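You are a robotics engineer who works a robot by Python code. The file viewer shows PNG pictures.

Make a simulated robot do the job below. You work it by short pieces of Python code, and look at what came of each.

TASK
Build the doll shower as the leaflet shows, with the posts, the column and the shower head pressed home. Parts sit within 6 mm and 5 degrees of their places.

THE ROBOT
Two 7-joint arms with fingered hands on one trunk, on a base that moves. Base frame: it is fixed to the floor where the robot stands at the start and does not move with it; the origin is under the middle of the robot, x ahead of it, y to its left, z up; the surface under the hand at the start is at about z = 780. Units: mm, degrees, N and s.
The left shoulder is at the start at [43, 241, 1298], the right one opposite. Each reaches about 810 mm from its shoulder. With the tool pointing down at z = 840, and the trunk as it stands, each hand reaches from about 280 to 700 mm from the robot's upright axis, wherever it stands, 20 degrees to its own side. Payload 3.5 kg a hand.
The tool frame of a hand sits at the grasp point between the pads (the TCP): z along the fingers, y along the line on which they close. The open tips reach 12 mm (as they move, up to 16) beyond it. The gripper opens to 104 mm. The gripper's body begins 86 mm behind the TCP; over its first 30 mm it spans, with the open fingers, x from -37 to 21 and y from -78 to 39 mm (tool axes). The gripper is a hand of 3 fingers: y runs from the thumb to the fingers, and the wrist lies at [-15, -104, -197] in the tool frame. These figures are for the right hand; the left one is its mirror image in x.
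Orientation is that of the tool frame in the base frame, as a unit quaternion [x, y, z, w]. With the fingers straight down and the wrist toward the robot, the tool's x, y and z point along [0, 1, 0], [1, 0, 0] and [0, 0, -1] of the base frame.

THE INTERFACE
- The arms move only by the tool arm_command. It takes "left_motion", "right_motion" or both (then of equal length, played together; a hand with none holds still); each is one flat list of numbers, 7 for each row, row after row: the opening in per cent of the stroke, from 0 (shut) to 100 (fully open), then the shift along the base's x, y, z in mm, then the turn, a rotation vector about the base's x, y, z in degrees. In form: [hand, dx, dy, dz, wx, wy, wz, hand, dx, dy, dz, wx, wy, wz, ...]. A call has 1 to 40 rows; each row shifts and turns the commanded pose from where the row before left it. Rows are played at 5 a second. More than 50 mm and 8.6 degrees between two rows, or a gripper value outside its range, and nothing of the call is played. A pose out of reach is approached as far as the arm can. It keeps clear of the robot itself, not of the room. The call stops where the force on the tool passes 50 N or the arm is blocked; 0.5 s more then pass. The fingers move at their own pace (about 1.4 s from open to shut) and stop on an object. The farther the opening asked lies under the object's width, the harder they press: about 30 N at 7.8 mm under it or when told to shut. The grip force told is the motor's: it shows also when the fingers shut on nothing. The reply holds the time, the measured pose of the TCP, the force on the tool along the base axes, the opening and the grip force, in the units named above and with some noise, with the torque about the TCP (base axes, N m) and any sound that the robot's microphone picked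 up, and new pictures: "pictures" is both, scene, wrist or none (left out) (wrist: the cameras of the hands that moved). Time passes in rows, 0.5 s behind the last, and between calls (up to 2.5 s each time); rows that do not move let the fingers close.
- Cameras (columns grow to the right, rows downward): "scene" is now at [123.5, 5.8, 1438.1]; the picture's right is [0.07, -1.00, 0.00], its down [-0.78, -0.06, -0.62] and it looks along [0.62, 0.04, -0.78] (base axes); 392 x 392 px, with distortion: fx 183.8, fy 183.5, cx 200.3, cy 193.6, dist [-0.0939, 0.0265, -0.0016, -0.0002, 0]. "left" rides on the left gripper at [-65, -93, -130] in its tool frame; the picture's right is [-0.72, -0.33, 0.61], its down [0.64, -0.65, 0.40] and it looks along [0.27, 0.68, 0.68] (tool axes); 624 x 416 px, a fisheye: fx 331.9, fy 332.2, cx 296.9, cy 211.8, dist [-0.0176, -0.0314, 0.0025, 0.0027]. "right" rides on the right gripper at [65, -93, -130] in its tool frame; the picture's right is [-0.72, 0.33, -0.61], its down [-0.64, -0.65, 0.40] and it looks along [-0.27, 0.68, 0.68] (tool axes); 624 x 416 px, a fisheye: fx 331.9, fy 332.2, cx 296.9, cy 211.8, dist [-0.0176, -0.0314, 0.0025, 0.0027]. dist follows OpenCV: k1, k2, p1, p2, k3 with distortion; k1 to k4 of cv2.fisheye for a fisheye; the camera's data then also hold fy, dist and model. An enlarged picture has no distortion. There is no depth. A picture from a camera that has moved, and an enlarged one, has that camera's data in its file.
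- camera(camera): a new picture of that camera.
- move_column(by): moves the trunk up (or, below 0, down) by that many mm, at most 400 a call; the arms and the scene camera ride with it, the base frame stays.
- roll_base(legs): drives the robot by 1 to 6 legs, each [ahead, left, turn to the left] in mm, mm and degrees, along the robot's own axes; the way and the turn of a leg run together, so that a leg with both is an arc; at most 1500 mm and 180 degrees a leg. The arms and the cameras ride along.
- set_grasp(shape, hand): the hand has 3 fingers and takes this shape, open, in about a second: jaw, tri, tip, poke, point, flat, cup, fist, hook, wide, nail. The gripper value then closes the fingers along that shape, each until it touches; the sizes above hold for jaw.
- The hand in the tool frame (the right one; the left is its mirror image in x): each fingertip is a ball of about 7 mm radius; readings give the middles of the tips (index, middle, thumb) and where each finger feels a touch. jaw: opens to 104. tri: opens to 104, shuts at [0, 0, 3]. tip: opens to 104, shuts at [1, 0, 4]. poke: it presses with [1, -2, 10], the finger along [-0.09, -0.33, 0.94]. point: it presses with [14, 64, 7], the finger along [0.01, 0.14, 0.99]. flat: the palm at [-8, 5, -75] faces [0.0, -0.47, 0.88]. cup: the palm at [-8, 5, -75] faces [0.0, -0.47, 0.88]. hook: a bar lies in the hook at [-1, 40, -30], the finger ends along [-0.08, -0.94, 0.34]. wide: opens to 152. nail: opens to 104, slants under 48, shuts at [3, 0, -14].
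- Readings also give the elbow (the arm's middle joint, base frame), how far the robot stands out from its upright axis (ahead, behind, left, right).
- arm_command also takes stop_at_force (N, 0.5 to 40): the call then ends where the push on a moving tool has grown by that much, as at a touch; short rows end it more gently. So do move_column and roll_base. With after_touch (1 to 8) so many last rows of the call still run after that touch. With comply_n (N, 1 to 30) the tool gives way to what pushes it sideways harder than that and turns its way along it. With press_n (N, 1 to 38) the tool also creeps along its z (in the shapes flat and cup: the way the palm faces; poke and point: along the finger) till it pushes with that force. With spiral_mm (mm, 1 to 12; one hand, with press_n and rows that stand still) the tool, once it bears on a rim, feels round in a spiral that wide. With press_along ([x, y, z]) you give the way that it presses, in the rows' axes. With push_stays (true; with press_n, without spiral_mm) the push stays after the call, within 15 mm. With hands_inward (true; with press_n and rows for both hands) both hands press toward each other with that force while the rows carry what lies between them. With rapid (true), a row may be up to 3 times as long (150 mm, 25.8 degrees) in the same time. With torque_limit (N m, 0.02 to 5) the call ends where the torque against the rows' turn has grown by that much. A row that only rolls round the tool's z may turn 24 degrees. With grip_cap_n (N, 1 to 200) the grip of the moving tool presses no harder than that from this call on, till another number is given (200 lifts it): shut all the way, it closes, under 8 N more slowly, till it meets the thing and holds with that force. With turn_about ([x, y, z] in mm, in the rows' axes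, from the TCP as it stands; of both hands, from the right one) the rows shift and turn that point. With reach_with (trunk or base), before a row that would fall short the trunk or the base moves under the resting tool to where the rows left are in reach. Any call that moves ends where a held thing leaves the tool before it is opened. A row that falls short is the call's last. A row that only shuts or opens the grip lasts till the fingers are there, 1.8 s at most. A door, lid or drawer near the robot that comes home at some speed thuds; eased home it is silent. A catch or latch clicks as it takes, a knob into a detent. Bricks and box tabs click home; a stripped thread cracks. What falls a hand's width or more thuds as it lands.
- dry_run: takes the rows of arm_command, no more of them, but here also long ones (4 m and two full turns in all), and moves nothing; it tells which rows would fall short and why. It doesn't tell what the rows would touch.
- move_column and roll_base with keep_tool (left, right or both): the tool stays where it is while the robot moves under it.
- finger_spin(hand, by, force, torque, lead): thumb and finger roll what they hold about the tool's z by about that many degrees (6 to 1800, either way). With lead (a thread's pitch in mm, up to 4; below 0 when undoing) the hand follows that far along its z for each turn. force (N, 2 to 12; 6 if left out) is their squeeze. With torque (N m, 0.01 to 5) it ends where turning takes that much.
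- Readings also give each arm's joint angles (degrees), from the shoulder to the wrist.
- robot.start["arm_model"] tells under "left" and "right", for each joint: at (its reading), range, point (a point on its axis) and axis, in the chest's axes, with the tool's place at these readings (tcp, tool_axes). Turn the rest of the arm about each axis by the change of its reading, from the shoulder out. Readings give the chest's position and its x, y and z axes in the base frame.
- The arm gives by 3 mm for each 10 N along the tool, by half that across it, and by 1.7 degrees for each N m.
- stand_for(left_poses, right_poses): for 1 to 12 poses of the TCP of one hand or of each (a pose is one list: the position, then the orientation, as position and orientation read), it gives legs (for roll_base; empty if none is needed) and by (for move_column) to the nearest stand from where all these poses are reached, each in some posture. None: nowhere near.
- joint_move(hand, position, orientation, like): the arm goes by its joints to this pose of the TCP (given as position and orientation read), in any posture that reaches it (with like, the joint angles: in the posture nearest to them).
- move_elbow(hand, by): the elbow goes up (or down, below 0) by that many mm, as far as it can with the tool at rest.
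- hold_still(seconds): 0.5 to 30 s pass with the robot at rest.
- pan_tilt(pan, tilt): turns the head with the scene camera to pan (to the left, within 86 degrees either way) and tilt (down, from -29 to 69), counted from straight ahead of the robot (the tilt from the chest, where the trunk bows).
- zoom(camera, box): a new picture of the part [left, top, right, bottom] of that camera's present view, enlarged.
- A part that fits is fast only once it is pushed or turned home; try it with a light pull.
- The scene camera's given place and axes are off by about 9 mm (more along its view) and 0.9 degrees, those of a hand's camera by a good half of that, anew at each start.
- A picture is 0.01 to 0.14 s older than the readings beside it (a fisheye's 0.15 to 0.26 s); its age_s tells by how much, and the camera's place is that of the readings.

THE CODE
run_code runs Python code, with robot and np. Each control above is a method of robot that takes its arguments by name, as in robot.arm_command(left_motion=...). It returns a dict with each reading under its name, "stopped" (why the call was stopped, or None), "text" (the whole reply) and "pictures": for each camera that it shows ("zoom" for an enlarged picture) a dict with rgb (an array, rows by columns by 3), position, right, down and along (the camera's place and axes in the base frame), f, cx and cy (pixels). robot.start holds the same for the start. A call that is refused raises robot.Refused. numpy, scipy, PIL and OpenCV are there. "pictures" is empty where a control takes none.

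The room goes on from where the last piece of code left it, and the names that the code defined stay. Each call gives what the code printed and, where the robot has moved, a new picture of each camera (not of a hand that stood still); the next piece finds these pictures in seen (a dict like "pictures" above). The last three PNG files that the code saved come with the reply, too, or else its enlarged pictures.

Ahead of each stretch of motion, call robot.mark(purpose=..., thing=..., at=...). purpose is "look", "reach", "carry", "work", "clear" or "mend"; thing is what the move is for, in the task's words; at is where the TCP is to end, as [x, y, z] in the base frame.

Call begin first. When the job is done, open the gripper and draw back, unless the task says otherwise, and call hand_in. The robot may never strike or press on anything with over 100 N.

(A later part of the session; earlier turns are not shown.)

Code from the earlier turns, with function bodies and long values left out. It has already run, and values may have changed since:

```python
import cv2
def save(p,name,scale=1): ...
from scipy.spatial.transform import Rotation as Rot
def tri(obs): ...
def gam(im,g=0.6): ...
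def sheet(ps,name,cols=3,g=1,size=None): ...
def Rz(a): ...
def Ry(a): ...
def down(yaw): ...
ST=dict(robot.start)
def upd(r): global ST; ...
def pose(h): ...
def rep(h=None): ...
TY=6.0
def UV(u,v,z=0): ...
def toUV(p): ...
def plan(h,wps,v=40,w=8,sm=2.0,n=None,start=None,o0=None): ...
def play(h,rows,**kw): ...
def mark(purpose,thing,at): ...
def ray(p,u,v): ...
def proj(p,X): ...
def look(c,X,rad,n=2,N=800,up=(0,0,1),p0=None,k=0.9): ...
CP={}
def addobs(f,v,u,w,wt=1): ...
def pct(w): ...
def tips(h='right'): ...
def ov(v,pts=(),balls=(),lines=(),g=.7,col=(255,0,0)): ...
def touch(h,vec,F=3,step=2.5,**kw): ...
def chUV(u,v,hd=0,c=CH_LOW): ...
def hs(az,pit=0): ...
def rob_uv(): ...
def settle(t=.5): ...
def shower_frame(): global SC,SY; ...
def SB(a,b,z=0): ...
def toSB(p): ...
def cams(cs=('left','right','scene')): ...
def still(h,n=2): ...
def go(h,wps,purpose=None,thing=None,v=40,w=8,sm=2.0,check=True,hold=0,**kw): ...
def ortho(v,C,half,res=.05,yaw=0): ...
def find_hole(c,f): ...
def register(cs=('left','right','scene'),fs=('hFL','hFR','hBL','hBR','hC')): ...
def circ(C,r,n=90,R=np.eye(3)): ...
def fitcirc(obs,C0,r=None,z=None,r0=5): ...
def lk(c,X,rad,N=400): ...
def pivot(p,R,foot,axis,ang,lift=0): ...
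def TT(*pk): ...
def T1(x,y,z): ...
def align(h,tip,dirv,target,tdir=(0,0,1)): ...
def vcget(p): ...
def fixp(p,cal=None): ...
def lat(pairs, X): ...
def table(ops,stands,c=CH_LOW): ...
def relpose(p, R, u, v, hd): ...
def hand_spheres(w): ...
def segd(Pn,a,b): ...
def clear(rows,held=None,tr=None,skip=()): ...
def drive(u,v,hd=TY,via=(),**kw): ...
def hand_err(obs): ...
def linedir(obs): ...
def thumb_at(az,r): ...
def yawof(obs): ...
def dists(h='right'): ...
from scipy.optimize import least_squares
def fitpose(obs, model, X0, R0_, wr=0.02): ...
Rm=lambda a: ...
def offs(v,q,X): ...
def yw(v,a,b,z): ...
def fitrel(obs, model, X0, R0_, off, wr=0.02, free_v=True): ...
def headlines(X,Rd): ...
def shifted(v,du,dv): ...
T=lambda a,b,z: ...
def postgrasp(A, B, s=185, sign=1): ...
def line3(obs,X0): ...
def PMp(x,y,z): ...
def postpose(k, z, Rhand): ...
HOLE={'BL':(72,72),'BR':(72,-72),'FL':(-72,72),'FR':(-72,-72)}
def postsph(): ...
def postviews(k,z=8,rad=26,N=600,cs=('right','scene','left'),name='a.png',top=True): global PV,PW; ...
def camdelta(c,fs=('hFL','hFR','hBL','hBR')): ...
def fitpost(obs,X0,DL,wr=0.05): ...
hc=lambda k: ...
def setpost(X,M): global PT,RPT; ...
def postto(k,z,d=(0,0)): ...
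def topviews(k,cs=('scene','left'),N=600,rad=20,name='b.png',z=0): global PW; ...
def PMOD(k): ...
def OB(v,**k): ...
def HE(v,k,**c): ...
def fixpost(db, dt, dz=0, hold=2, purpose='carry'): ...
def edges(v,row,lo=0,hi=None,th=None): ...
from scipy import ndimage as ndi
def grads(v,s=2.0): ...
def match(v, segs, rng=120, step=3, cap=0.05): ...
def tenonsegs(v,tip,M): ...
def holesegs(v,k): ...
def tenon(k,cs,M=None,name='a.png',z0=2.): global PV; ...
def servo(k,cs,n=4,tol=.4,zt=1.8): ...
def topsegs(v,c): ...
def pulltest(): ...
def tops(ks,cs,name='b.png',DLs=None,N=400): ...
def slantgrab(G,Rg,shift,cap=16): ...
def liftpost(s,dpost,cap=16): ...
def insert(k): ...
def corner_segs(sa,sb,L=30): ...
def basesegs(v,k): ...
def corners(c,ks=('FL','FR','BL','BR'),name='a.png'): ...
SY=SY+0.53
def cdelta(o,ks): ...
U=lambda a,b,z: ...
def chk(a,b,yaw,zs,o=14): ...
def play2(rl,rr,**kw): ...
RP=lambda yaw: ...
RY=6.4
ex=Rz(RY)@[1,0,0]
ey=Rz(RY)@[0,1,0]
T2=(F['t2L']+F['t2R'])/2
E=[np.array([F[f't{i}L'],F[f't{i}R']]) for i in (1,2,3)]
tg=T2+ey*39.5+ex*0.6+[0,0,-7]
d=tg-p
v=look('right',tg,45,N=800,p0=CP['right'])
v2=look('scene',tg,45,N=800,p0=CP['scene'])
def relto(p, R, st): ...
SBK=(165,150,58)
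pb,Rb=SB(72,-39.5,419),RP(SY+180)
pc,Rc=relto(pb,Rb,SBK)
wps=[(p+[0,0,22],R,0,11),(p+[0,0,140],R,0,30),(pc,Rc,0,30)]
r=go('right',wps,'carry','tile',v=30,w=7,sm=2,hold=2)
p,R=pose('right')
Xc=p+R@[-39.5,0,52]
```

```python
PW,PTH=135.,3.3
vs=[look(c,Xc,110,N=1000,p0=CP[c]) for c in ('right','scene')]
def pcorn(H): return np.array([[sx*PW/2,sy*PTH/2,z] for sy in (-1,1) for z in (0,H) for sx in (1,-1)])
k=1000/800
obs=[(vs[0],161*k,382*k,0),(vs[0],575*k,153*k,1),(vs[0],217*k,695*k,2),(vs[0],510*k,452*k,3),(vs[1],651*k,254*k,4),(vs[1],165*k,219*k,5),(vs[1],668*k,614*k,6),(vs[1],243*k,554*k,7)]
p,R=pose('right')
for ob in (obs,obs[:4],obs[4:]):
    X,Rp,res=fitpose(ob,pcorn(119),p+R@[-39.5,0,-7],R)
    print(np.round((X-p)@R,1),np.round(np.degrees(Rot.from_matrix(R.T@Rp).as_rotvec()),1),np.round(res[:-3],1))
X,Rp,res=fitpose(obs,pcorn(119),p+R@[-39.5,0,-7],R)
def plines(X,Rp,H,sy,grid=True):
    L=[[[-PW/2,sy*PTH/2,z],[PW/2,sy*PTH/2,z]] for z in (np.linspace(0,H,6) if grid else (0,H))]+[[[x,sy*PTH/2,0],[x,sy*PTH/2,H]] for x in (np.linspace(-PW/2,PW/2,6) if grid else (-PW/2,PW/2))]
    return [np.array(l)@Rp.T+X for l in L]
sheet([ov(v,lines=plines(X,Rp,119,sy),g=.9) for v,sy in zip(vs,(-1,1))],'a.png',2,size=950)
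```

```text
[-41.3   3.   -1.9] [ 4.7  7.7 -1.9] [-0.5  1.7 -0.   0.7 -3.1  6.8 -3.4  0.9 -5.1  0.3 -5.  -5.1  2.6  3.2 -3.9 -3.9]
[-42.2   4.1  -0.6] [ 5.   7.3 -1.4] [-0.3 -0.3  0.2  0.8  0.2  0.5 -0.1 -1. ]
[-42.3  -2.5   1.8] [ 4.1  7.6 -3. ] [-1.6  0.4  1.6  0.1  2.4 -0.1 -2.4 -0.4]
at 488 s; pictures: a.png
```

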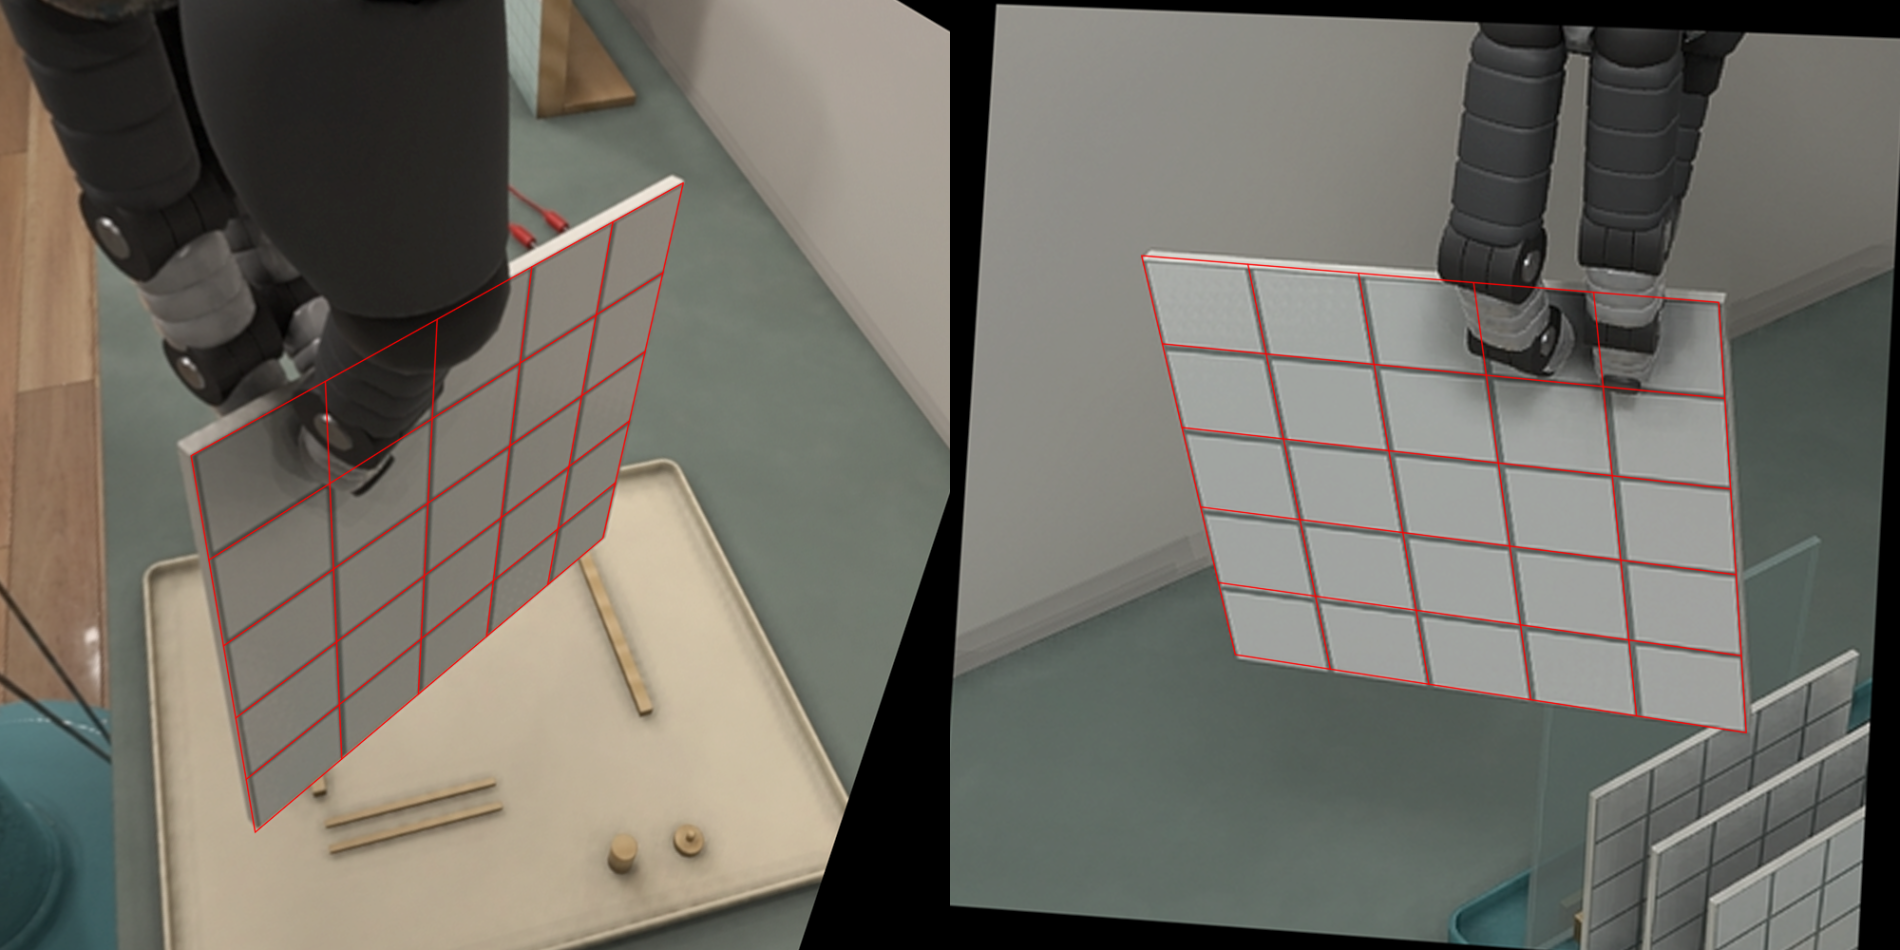

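```python
def gray(v,s=1.2):
    g=np.log(v['rgb'].astype(np.float32).mean(2)+8);return cv2.GaussianBlur(g,(0,0),s)
def gridpts(H,sy):
    P=[];D=[];xs=np.linspace(-PW/2,PW/2,6);zs=np.linspace(0,H,6)
    for x in xs[1:-1]:
        for z0,z1 in zip(zs[:-1],zs[1:]):
            for t in (.3,.5,.7): P.append([x,sy*PTH/2,z0+t*(z1-z0)]);D.append([0,0,1])
    for z in zs[1:-1]:
        for x0,x1 in zip(xs[:-1],xs[1:]):
            for t in (.3,.5,.7): P.append([x0+t*(x1-x0),sy*PTH/2,z]);D.append([1,0,0])
    return np.array(P),np.array(D,float)
def gridfit(vs,X,Rp,H=119.,rngs=(8,4,2),shifts=None):
    # vs: views; fits the tile's pose to its dark grid lines
    G=[gray(v) for v in vs]
    for rg in rngs:
        ob=[]
        for v,g in zip(vs,G):
            o=fixp(v)['position'];sy=np.sign((o-X)@Rp[:,1]);P,D=gridpts(H,sy);W=P@Rp.T+X
            q=proj(v,W);t=proj(v,W+D@Rp.T)-q;t/=np.linalg.norm(t,axis=1)[:,None];n=np.c_[t[:,1],-t[:,0]]
            N_=np.where(D[:,2:]>0,[[1.,0,0]],[[0,0,1.]]);s=np.abs(((proj(v,W+N_@Rp.T)-q)*n).sum(1))
            ts=np.linspace(-1,1,81)[None]*rg*s[:,None]
            def smp(off):
                return np.mean([ndi.map_coordinates(g,[(q[:,1:]+(ts+off)*n[:,1:]+a*t[:,1:]),(q[:,:1]+(ts+off)*n[:,:1]+a*t[:,:1])],order=1,mode='nearest') for a in (-3,0,3)],0)
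            w=np.maximum(1.6*s,3.5)[:,None];c=smp(0);rid=np.minimum(smp(w),smp(-w))-c
            i=rid.argmax(1);val=rid.max(1);r2=np.clip(rid-val[:,None]*.4,0,None)*(np.abs(ts-ts[np.arange(len(i)),i][:,None])<w)
            tb=(r2*ts).sum(1)/np.maximum(r2.sum(1),1e-9);ok=(val>.07)&(i>1)&(i<79)
            ob.append((v,P[ok],(q+tb[:,None]*n)[ok],n[ok]))
        def res(x):
            R=Rot.from_rotvec(np.radians(x[3:6])).as_matrix()@Rp
            return np.concatenate([((proj(v,P@R.T+X+x[:3])-q)*n).sum(1) for v,P,q,n in ob if len(P)]+[x*.02])
        s=least_squares(res,np.zeros(6),loss='cauchy',f_scale=max(.7,rg/3));X=X+s.x[:3];Rp=Rot.from_rotvec(np.radians(s.x[3:6])).as_matrix()@Rp
    gridfit.info=([len(o[1]) for o in ob],round(float(np.median(np.abs(s.fun))),2))
    return X,Rp
def inhand(H=119.,show=None,rngs=(8,4,2)):
    global PIH
    p,R=pose('right');X,Rp=p+R@PIH[0],R@PIH[1]
    v=look('right',X+Rp@[0,0,H*.4],105,N=1000,p0=CP['right']);X,Rp=gridfit([v],X,Rp,H,rngs);PIH=((X-p)@R,R.T@Rp)
    print('in hand',np.round(PIH[0],1),np.round(np.degrees(Rot.from_matrix(PIH[1]).as_rotvec()),2),gridfit.info,'t',ST['clock'])
    if show: save(ov(v,lines=plines(X,Rp,H,-1),g=.9),show)
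    return X,Rp
p,R=pose('right');PIH=((X-p)@R,R.T@Rp);inhand()
upd(robot.hold_still(seconds=2));cams(('right',));inhand(show='a.png');print(ST['right_fingertips'],ST['right_mean force'])
```

```text
in hand [-41.5   3.   -2.1] [ 4.94  7.61 -1.67] ([113], 0.07) t 487.8
in hand [-41.2   3.6  -2. ] [ 5.08  8.08 -3.09] ([112], 0.07) t 489.8
[[7.7, 4.9, 4.2], [-12.0, 6.8, 4.1], [-0.6, -7.3, 2.0]] [-0.05, 0.05, -0.53]
at 490 s; pictures: scene, a.png
```

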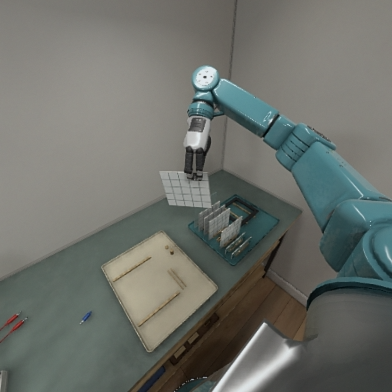

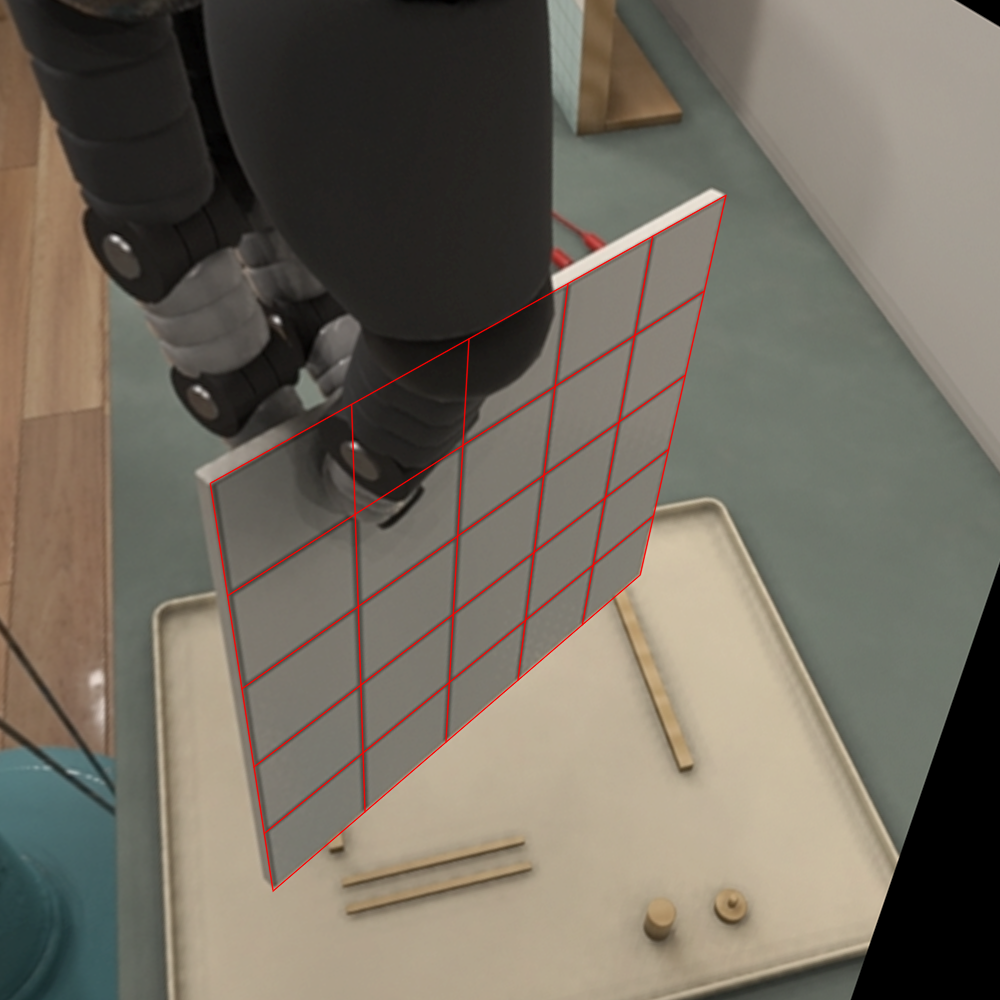

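```python
def series(n,cap=None):
    for i in range(n):
        if i==0 and cap: play('right',still('right',1),grip_cap_n=cap)
        else: upd(robot.hold_still(seconds=.5))
        cams(('right',));inhand();print('    ',ST['right_fingertips'],ST['right_finger_force'],ST['right_grip_width'])
mark('carry','tile',pose('right')[0])
series(5,11)
```

```text
in hand [-41.4   2.2  -2.6] [ 5.63  6.95 -0.76] ([113], 0.07) t 490.4
     [[7.3, 5.9, 2.1], [-10.4, 6.4, 3.1], [0.8, -7.7, 2.7]] 12.2 1.4
in hand [-41.1  -0.3  -3. ] [4.67 6.51 2.78] ([115], 0.08) t 490.9
     [[5.6, 5.5, 3.8], [-10.4, 6.4, 3.1], [0.8, -7.7, 2.7]] 10.7 0.9
in hand [-40.9   1.   -2.4] [4.72 7.25 0.7 ] ([115], 0.08) t 491.4
     [[5.6, 5.5, 3.8], [-11.1, 7.3, 3.0], [0.8, -7.7, 2.7]] 10.9 1.1
in hand [-40.9   1.   -2.4] [4.71 7.28 0.69] ([114], 0.07) t 491.9
     [[5.6, 5.5, 3.8], [-11.1, 7.3, 3.0], [0.8, -7.7, 2.7]] 11.1 0.4
in hand [-40.9   1.   -2. ] [3.84 7.39 0.37] ([114], 0.06) t 492.4
     [[5.6, 5.5, 3.8], [-11.1, 7.3, 3.0], [0.8, -7.7, 2.7]] 11.2 0.1
at 492 s; pictures: scene, 2452_zoom.png, 2455_zoom.png, 2456_zoom.png
```

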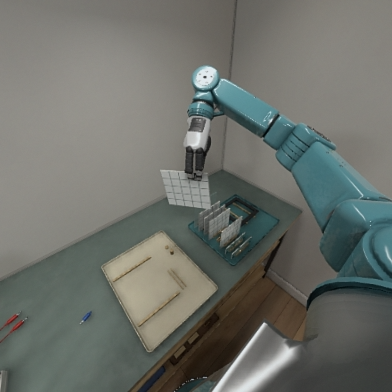

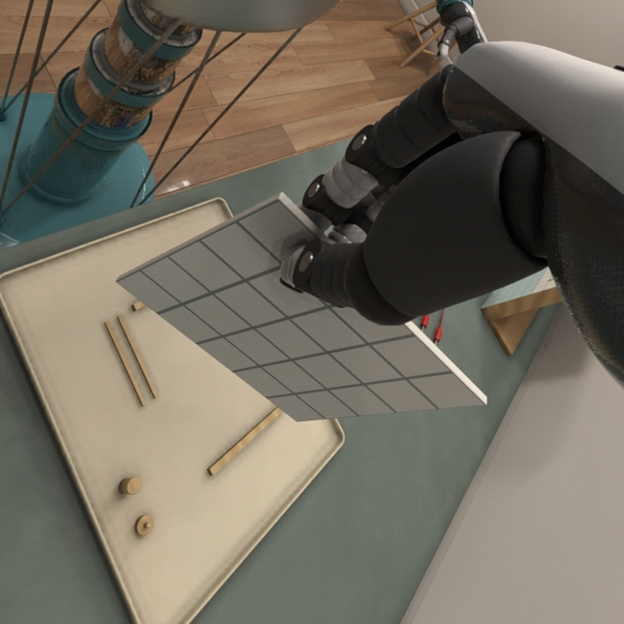

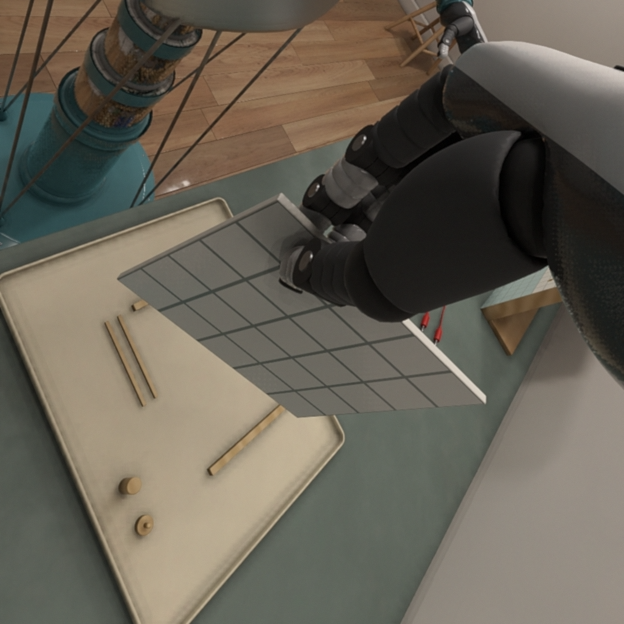

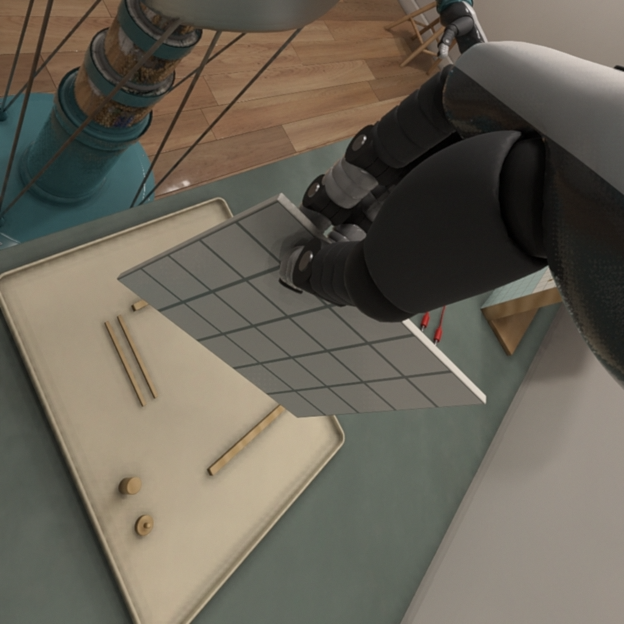

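```python
mark('carry','tile',SB(72,-39.5,430))
play('right',[[0,0,0,5,0,0,0],[0,0,0,4,0,0,0]]);rep('right')
drive(165,150,TY+58);rep('right')
cams(('right','scene','left'));X,Rp=inhand();print(toSB(pose('right')[0]))
sheet([look(c,SB(72,0,300),130,N=900,p0=CP[c]) for c in ('right','scene')],'a.png',2,g=.9)
```

```text
right [ 598.5 -270.3 1232. ] z [-0.03  0.05 -1.  ] y [-0.6   0.8   0.06] w 0.1 gf 10.9 F [0.0, 0.0, 0.0] M [-0.03, -0.02, 0.01] q [89.4, 55.3, -63.3, 74.6, 125.1, -115.2, -85.5] el [430.3, -429.0, 1324.3]
base [150.3, 17.9, 5.7] chest [167.5, 20.5, 1322.6] stopped None
right_fingertips: [[5.6, 5.5, 3.8], [-11.1, 7.3, 3.0], [0.8, -7.7, 2.7]]
right_touch: [[6.0, 0.2, 3.7], [-10.2, 1.8, 2.9], [0.3, -2.8, 2.7]]
right joints allow a turn about the tool's z of: [270.0, -70.0]
drive -> [162.52 150.44] 64.2 None
right [ 627.8  395.9 1232.4] z [-0.06 -0.   -1.  ] y [-0.99 -0.08  0.06] w 0.1 gf 11.1 F [-0.7, 0.3, -1.3] M [-0.05, 0.03, -0.01] q [89.4, 55.3, -63.3, 74.6, 125.1, -115.2, -85.4] el [673.8, 166.4, 1322.2]
base [145.9, 166.6, 64.2] chest [155.5, 182.2, 1323.3] stopped None
right_fingertips: [[5.6, 5.5, 3.8], [-11.1, 7.3, 3.0], [0.8, -7.7, 2.7]]
right_touch: [[5.2, 1.6, 4.5], [-11.3, 1.9, 3.6], [0.8, -2.9, 3.5]]
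in hand [-41.1  -1.4  -1.5] [3.97 8.1  0.37] ([114], 0.07) t 496.2
[ 70.29 -40.18 428.95]
at 496 s; pictures: scene, right, left, a.png
```

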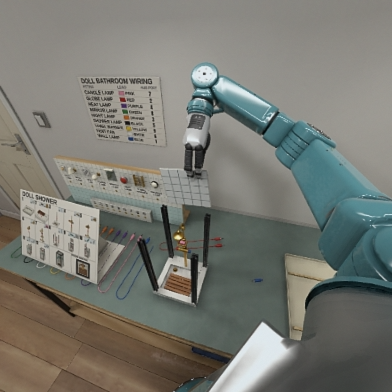

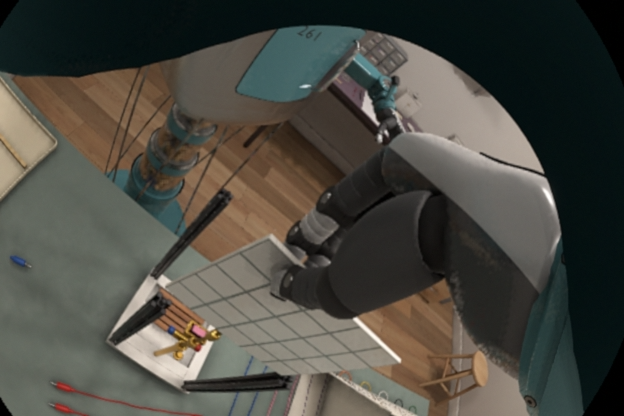

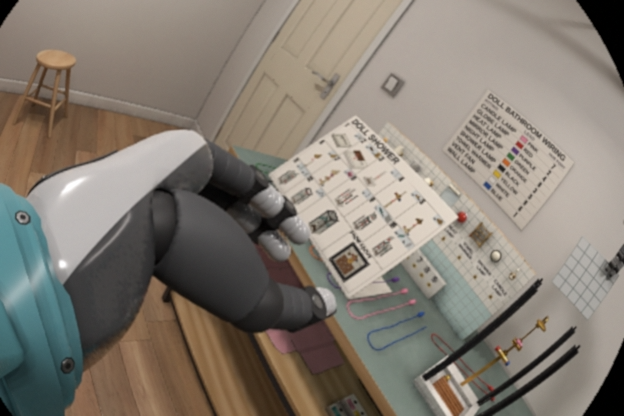

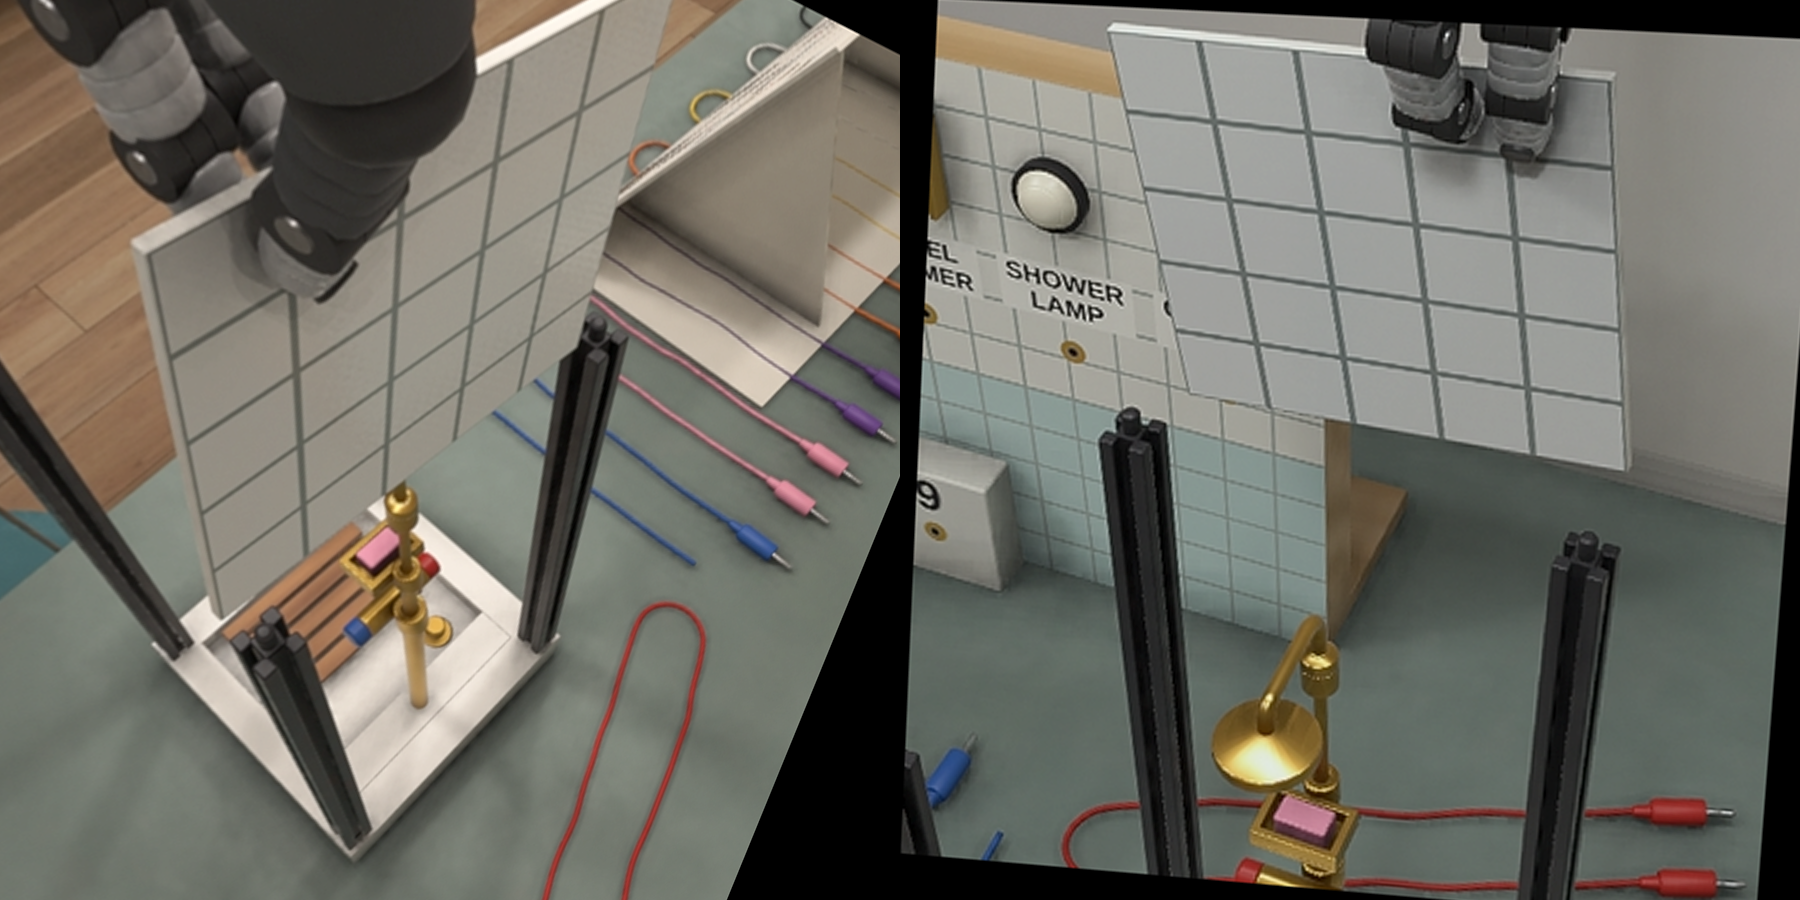

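```python
def postlines(c):
    L=[];Q=Rz(SY);o,g=7.5,2.5
    for sx in (1,-1):
        for sy in (1,-1):
            L.append(np.array([[sx*x,sy*y,0] for x,y in ((g,g+1),(g,o),(o,o),(o,g),(g+1,g))])@Q.T+c)
    t=np.linspace(0,2*np.pi,20);L.append(np.c_[2*np.cos(t),2*np.sin(t),8.5+0*t]+c);L.append(np.c_[2.8*np.cos(t),2.8*np.sin(t),0*t]+c)
    return L
V={};ims=[]
for k in ('BL','BR'):
    for c in ('right','scene'):
        c0=SB(*HOLE[k],283);V[k,c]=look(c,c0+[0,0,3],18,N=480,p0=CP[c]);ims.append(gam(V[k,c]['rgb'],.6))
for k in ('BL','BR'):
    for c in ('right','scene'): ims.append(ov(V[k,c],lines=postlines(SB(*HOLE[k],283)),g=.6))
sheet(ims,'a.png',4)
```

```text
at 496 s; pictures: a.png
```

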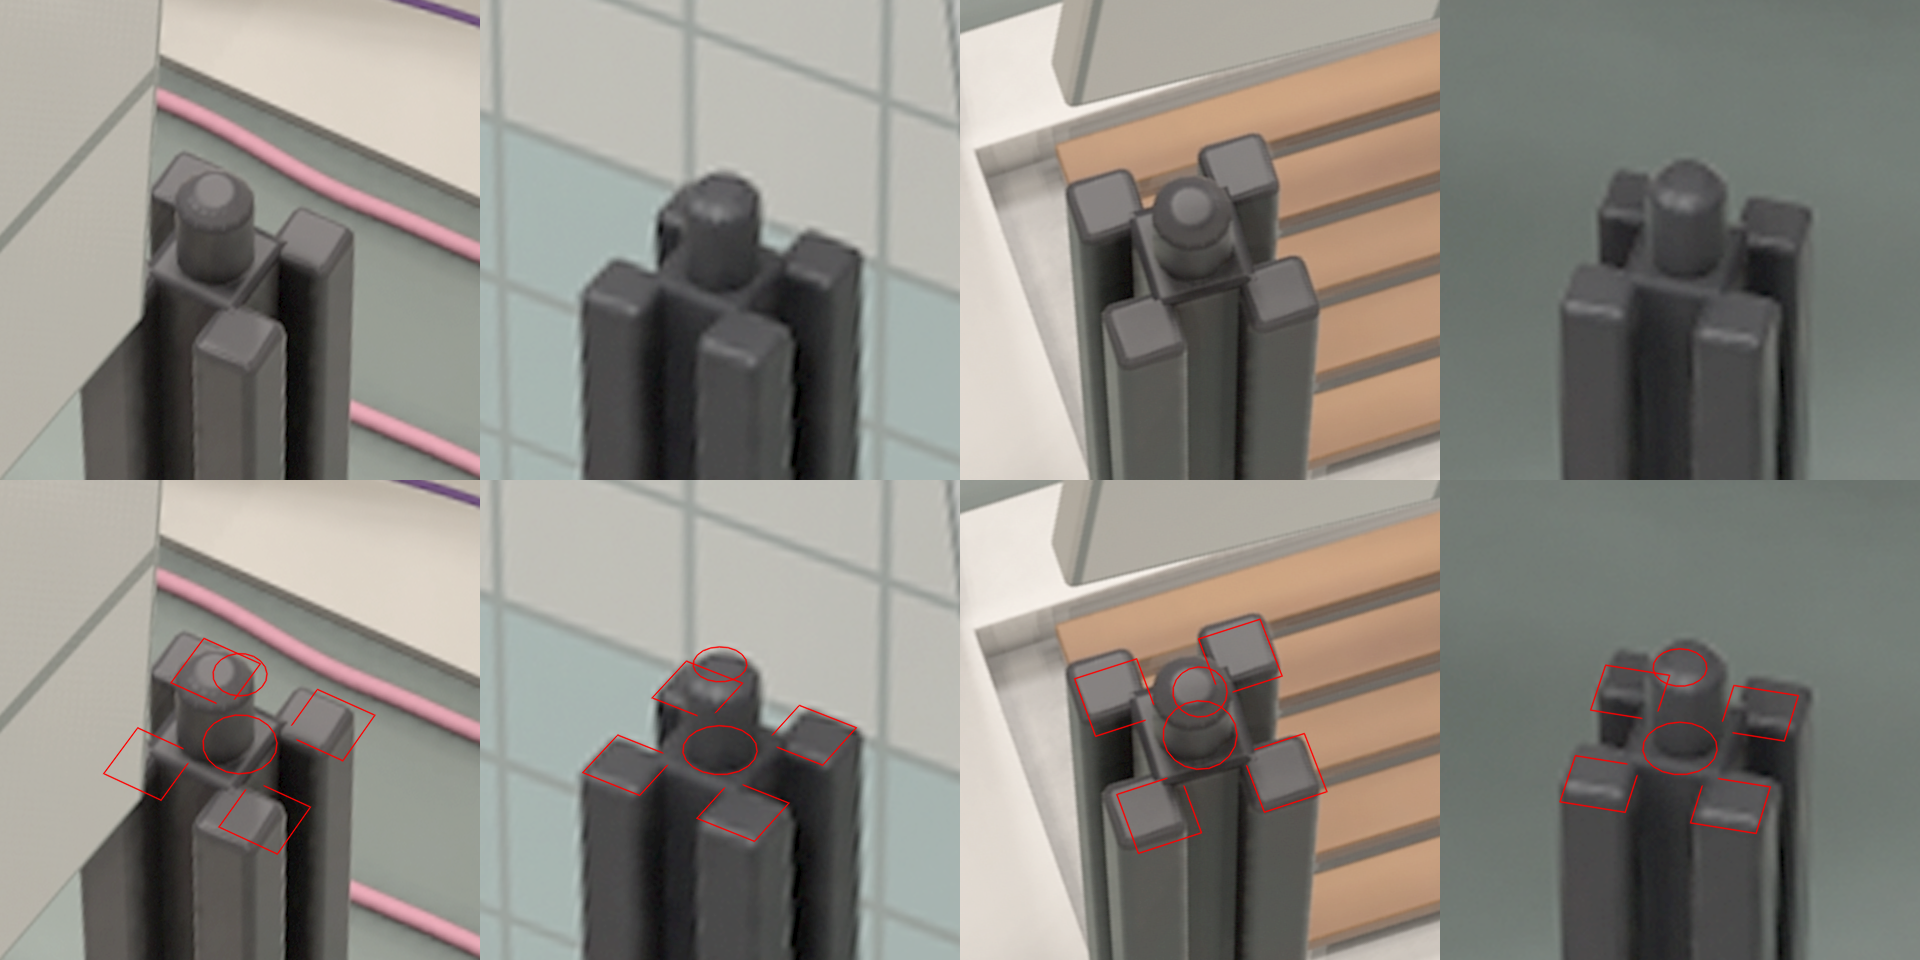

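```python
def padsegs(v,c,hs_=1.85,m=5.2):
    Q=Rz(SY);S=[]
    for sx in (1,-1):
        for sy in (1,-1):
            c1=c+Q@[sx*m,sy*m,0]
            for n in ((1,0),(-1,0),(0,1),(0,-1)):
                n=Q@[*n,0];t=np.cross([0,0,1],n)*1.3;S.append((c1+n*hs_-t,c1+n*hs_+t,c1+n*4,1.))
    for a in np.arange(0,360,60):
        n=Rz(a)@[1,0,0];t=np.cross([0,0,1],n)*.5;c1=c+[0,0,8.3];S.append((c1+n*1.45-t,c1+n*1.45+t,c1+n*4,.6))
    return S
def silsegs(v,c,w=2.):
    s=topsegs(v,c);return [(a,b,i,w) for a,b,i in s[:2]]+[(*x[:3],w*.6) for x in s[2:]]
def postpix(c,c0,rng=5.,N=400):
    v=look(c,c0+[0,0,2],17,N=N,p0=CP[c]);s=v['f']/np.linalg.norm(c0-v['position'])
    segs=padsegs(v,c0)+silsegs(v,c0,1.) if c!='scene' else silsegs(v,c0,3.)+[(*x[:3],.35) for x in padsegs(v,c0)[:16]]
    t,sc_=match(v,segs,int(rng*s),3,cap=.03);q=proj(v,c0)[0]+t
    im=gam(v['rgb'],.6).copy()
    for x in v['ov'][0]: cv2.circle(im,(int(round(x[0])),int(round(x[1]))),0,(255,0,0),-1)
    return v,q,sc_,im
def sceneshift(X,Rp,H):
    # shift to add to scene-camera places so that its tile lies on the hand camera's
    v=look('scene',X+Rp@[0,0,H/2],100,N=900,p0=CP['scene']);Xs,Rs=gridfit([v],X,Rp,H,(6,3,2));o=fixp(v)['position'];out=[]
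    for sx in (1,-1):
        P=np.array([sx*PW/2,0,H]);a=Xs+Rs@P;b=X+Rp@P;d=(a-o)/np.linalg.norm(a-o);e=b-a;out.append(e-d*(e@d))
    return out
PT_={k:SB(*HOLE[k],283) for k in HOLE}
def grooves(ks,X,Rp,H=119.,name='a.png',rng=5.):
    # ks: posts at the +x and -x end of the panel
    sh=sceneshift(X,Rp,H);ims=[];out=[]
    for k,s in zip(ks,sh):
        v1,q1,s1,i1=postpix('right',PT_[k],rng);v2,q2,s2,i2=postpix('scene',PT_[k]-s,rng)
        (o1,d1),(o2,d2)=ray(v1,*q1),ray(v2,*q2);M1=np.eye(3)-np.outer(d1,d1);M2=np.eye(3)-np.outer(d2,d2)
        P=np.linalg.solve(M1+M2*.5,M1@o1+.5*M2@(o2+s));PT_[k]=P;out.append(P);ims+=[i1,i2]
        print(k,'top',toSB(P),'scene frame',toSB(P-s),'miss',round(float(abs((o1-o2-s)@np.cross(d1,d2))/np.linalg.norm(np.cross(d1,d2))),2),'score',round(float(s1),2),round(float(s2),2))
    print('span',round(float(np.linalg.norm(out[0]-out[1])),2))
    if name: sheet(ims,name,4)
    return out
G=grooves(('BR','BL'),X,Rp)
print([toSB(X+Rp@[sx*PW/2,0,119]) for sx in (1,-1)])
```

```text
BR top [ 72.28 -72.74 285.45] scene frame [ 71.32 -72.35 284.49] miss 0.17 score 0.7 0.48
BL top [ 70.74  70.4  284.45] scene frame [ 70.25  71.14 284.36] miss 0.64 score 0.56 0.73
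span 143.15
[array([ 72.76, -82.31, 321.97]), array([ 74.76,  51.39, 303.44])]
at 496 s; pictures: a.png
```

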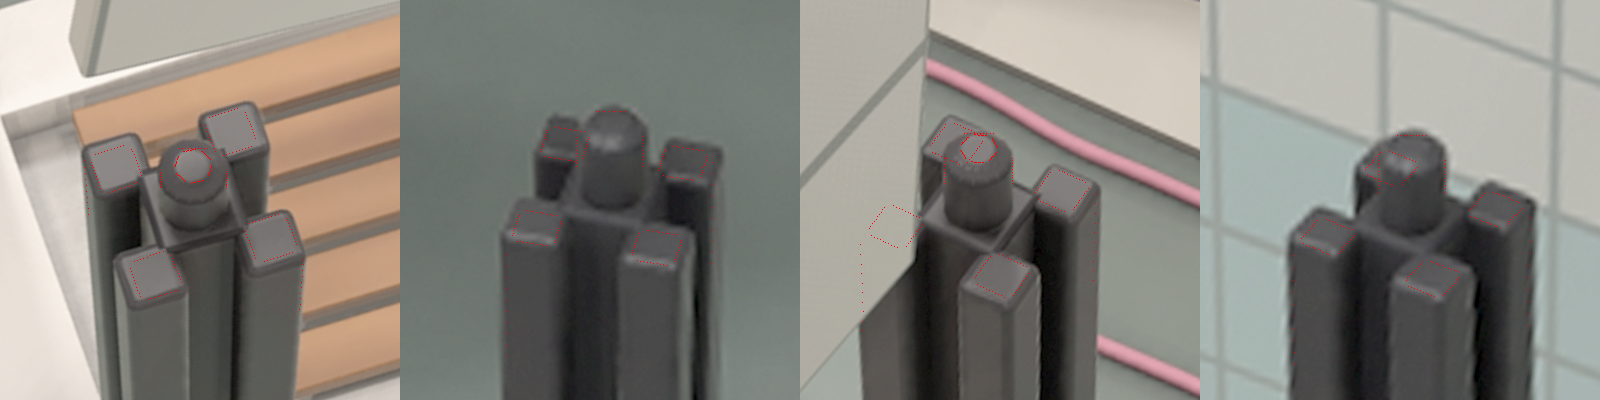

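```python
RW=down(SY+180);eb=Rz(SY)@[0,1,0];ea=Rz(SY)@[1,0,0];ez=np.array([0,0,1.])
def handfor(Pt,Xw,Rd):
    Rh=Rd@PIH[1].T;return Xw-Rd@Pt-Rh@PIH[0],Rh
sag=np.degrees(Rot.from_matrix(PIH[1]).as_rotvec())[1]
pin=PT_['BL']+ez*8.5;Pc=np.array([-63.,0,119])
p1,R1=handfor(Pc,pin+ez*.0,RW@Ry(sag));print(toSB(p1),np.round(np.degrees(Rot.from_matrix(R1@pose('right')[1].T).as_rotvec()),1))
pz=p1+R1@[-1,0,3.3]
arc=[p1+(Rot.from_rotvec(np.radians(a)*ea).apply(pz-pin)-(pz-pin))+(eb*1.0+ea*1.0)*a/9.5 for a in (2.4,4.8,7.2,9.5)]
print([toSB(x) for x in arc])
wps=[(p1+ez*4,R1,0,9),(p1,R1,0,3)]+[(x,R1,0,5) for x in arc]
rows=plan('right',wps,v=9,w=3,sm=1.);print(np.round(rows,1))
mark('mend','tile',arc[-1]);r=play('right',np.vstack([rows,still('right',2)]),stop_at_force=5);rep('right')
cams(('right','scene'));PIH=(PIH[0]+[0,0,-6.5],PIH[1]@Ry(-9));X,Rp=inhand(rngs=(11,6,3,2))
sheet([ov(look(c,SB(72,0,330),110,N=900,p0=CP[c]),lines=plines(X,Rp,119,s),g=.8) for c,s in (('right',-1),('scene',1))],'b.png',2)
```

```text
[ 69.27 -16.3  418.2 ] [-0.3  0.8  0.7]
[array([ 69.52, -21.08, 414.5 ]), array([ 69.78, -25.7 , 410.6 ]), array([ 70.03, -30.15, 406.49]), array([ 70.27, -34.25, 402.38])]
[[ 0.  -0.6  4.2 -1.2 -0.1  0.1  0.1]
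 [ 0.  -1.2  8.5 -2.4 -0.1  0.3  0.3]
 [ 0.  -1.1  8.2 -2.4 -0.1  0.3  0.3]
 [ 0.  -0.4  2.8 -2.8 -0.   0.1  0.1]
 [ 0.   0.2 -1.4 -3.   0.   0.   0. ]
 [ 0.   0.6 -3.8 -3.1  0.   0.   0. ]
 [ 0.   0.6 -3.7 -3.2  0.   0.   0. ]
 [ 0.   0.6 -3.6 -3.3  0.   0.   0. ]
 [ 0.   0.5 -3.5 -3.4  0.   0.   0. ]
 [ 0.   0.3 -1.7 -1.7  0.   0.   0. ]]
right [ 628.4  401.3 1204.7] z [-0.07 -0.   -1.  ] y [-0.99 -0.09  0.07] w 0.2 gf 11.2 F [0.4, 0.7, -0.2] M [0.09, -0.01, 0.03] q [88.9, 55.4, -68.6, 73.8, 125.7, -111.8, -89.7] el [673.7, 169.0, 1319.0]
base [145.9, 166.7, 64.2] chest [154.9, 184.3, 1323.5] stopped None
left_mean force: [-0.31, -0.32, -0.24]
right_mean force: [-0.08, 0.37, 0.21]
right_fingertips: [[7.2, 5.9, 3.6], [-11.1, 7.3, 3.0], [0.4, -6.8, 3.6]]
right_touch: [[7.0, 2.2, 4.2], [-10.9, 0.6, 3.2], [1.3, -2.2, 3.5]]
right joints allow a turn about the tool's z of: [270.0, -70.0]
in hand [-40.8   0.   -9.6] [ 3.23 -1.03  0.97] ([113], 0.06) t 499.1
at 499 s; pictures: scene, right, b.png
```

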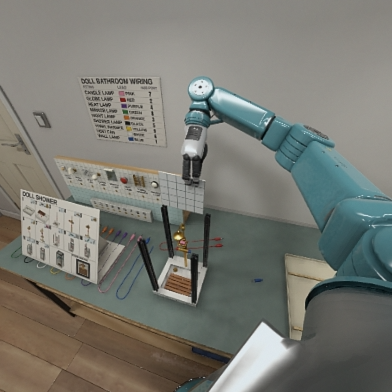

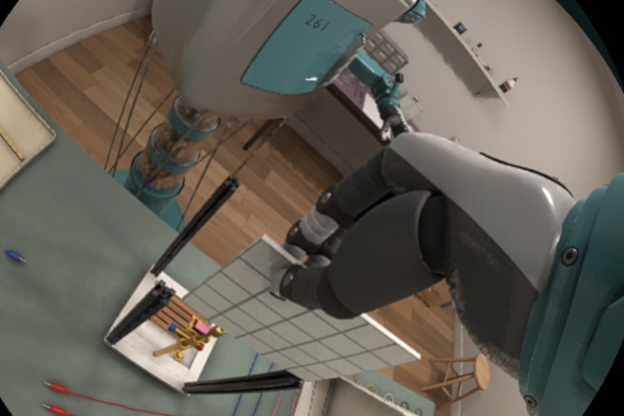

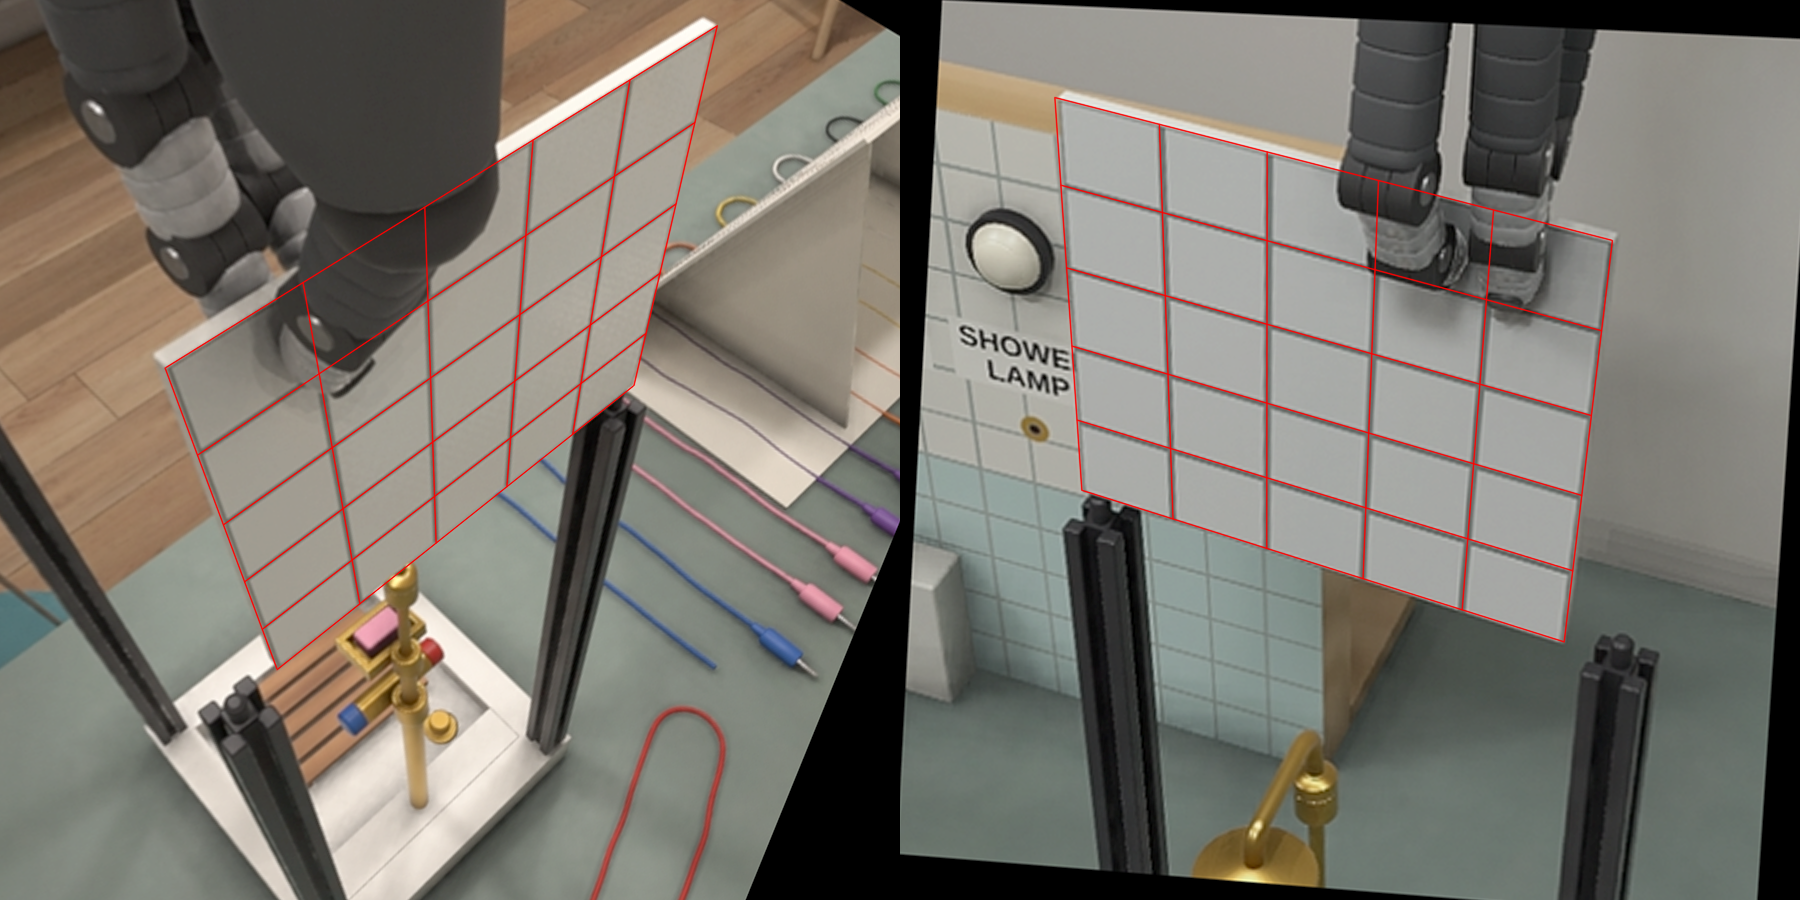

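```python
def entry(ks,h,tilt=0.,H=119.,dx=0.):
    # hand pose with the panel's lower edge h above the post tops, square between them
    A,B=PT_[ks[0]],PT_[ks[1]];x=(A-B)*[1,1,0];x/=np.linalg.norm(x);Rd=np.c_[x,np.cross(-ez,x),-ez]
    return handfor(np.array([0,0,H]),(A+B)/2+ez*h+x*dx,Rd@Ry(tilt))
def report(ks,X,Rp,H=119.):
    A,B=PT_[ks[0]],PT_[ks[1]];x=(A-B)*[1,1,0];x/=np.linalg.norm(x);Rd=np.c_[x,np.cross(-ez,x),-ez];o=[]
    for P,sx in ((A,1),(B,-1)):
        d=(X+Rp@[sx*PW/2,0,H]-P)@Rd;o.append([-sx*d[0]-3.7,d[1],-d[2]])
    o=np.array(o);print('corners (gap to groove bottom, across, height)',np.round(o,2).tolist(),'lean',np.round(np.degrees(Rot.from_matrix(Rd.T@Rp).as_rotvec()),1));return o
ks=('BR','BL')
p1,R1=entry(ks,8.5);p,R=pose('right')
r=go('right',[(p+ez*1.5,R,0,3),(p1,R1,0,5)],'carry','tile',v=5,w=2,sm=1,hold=2)
cams(('right','scene'));X,Rp=inhand();grooves(ks,X,Rp);report(ks,X,Rp)
```

```text
in hand [-35.3   4.1  -8.4] [ 6.41 -5.51  2.71] ([41], 2.31) t 500.3
BR top [ 71.35 -73.03 282.08] scene frame [ 74.17 -68.66 286.07] miss 3.76 score 0.33 0.34
BL top [ 69.18  71.94 279.15] scene frame [ 66.29  80.49 281.58] miss 1.71 score 0.63 0.21
span 145.01
corners (gap to groove bottom, across, height) [[3.86, -2.92, 7.15], [-0.88, -6.27, 19.91]] lean [ 3.1 -4.1  1.5]
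at 500 s; pictures: scene, right, a.png
```

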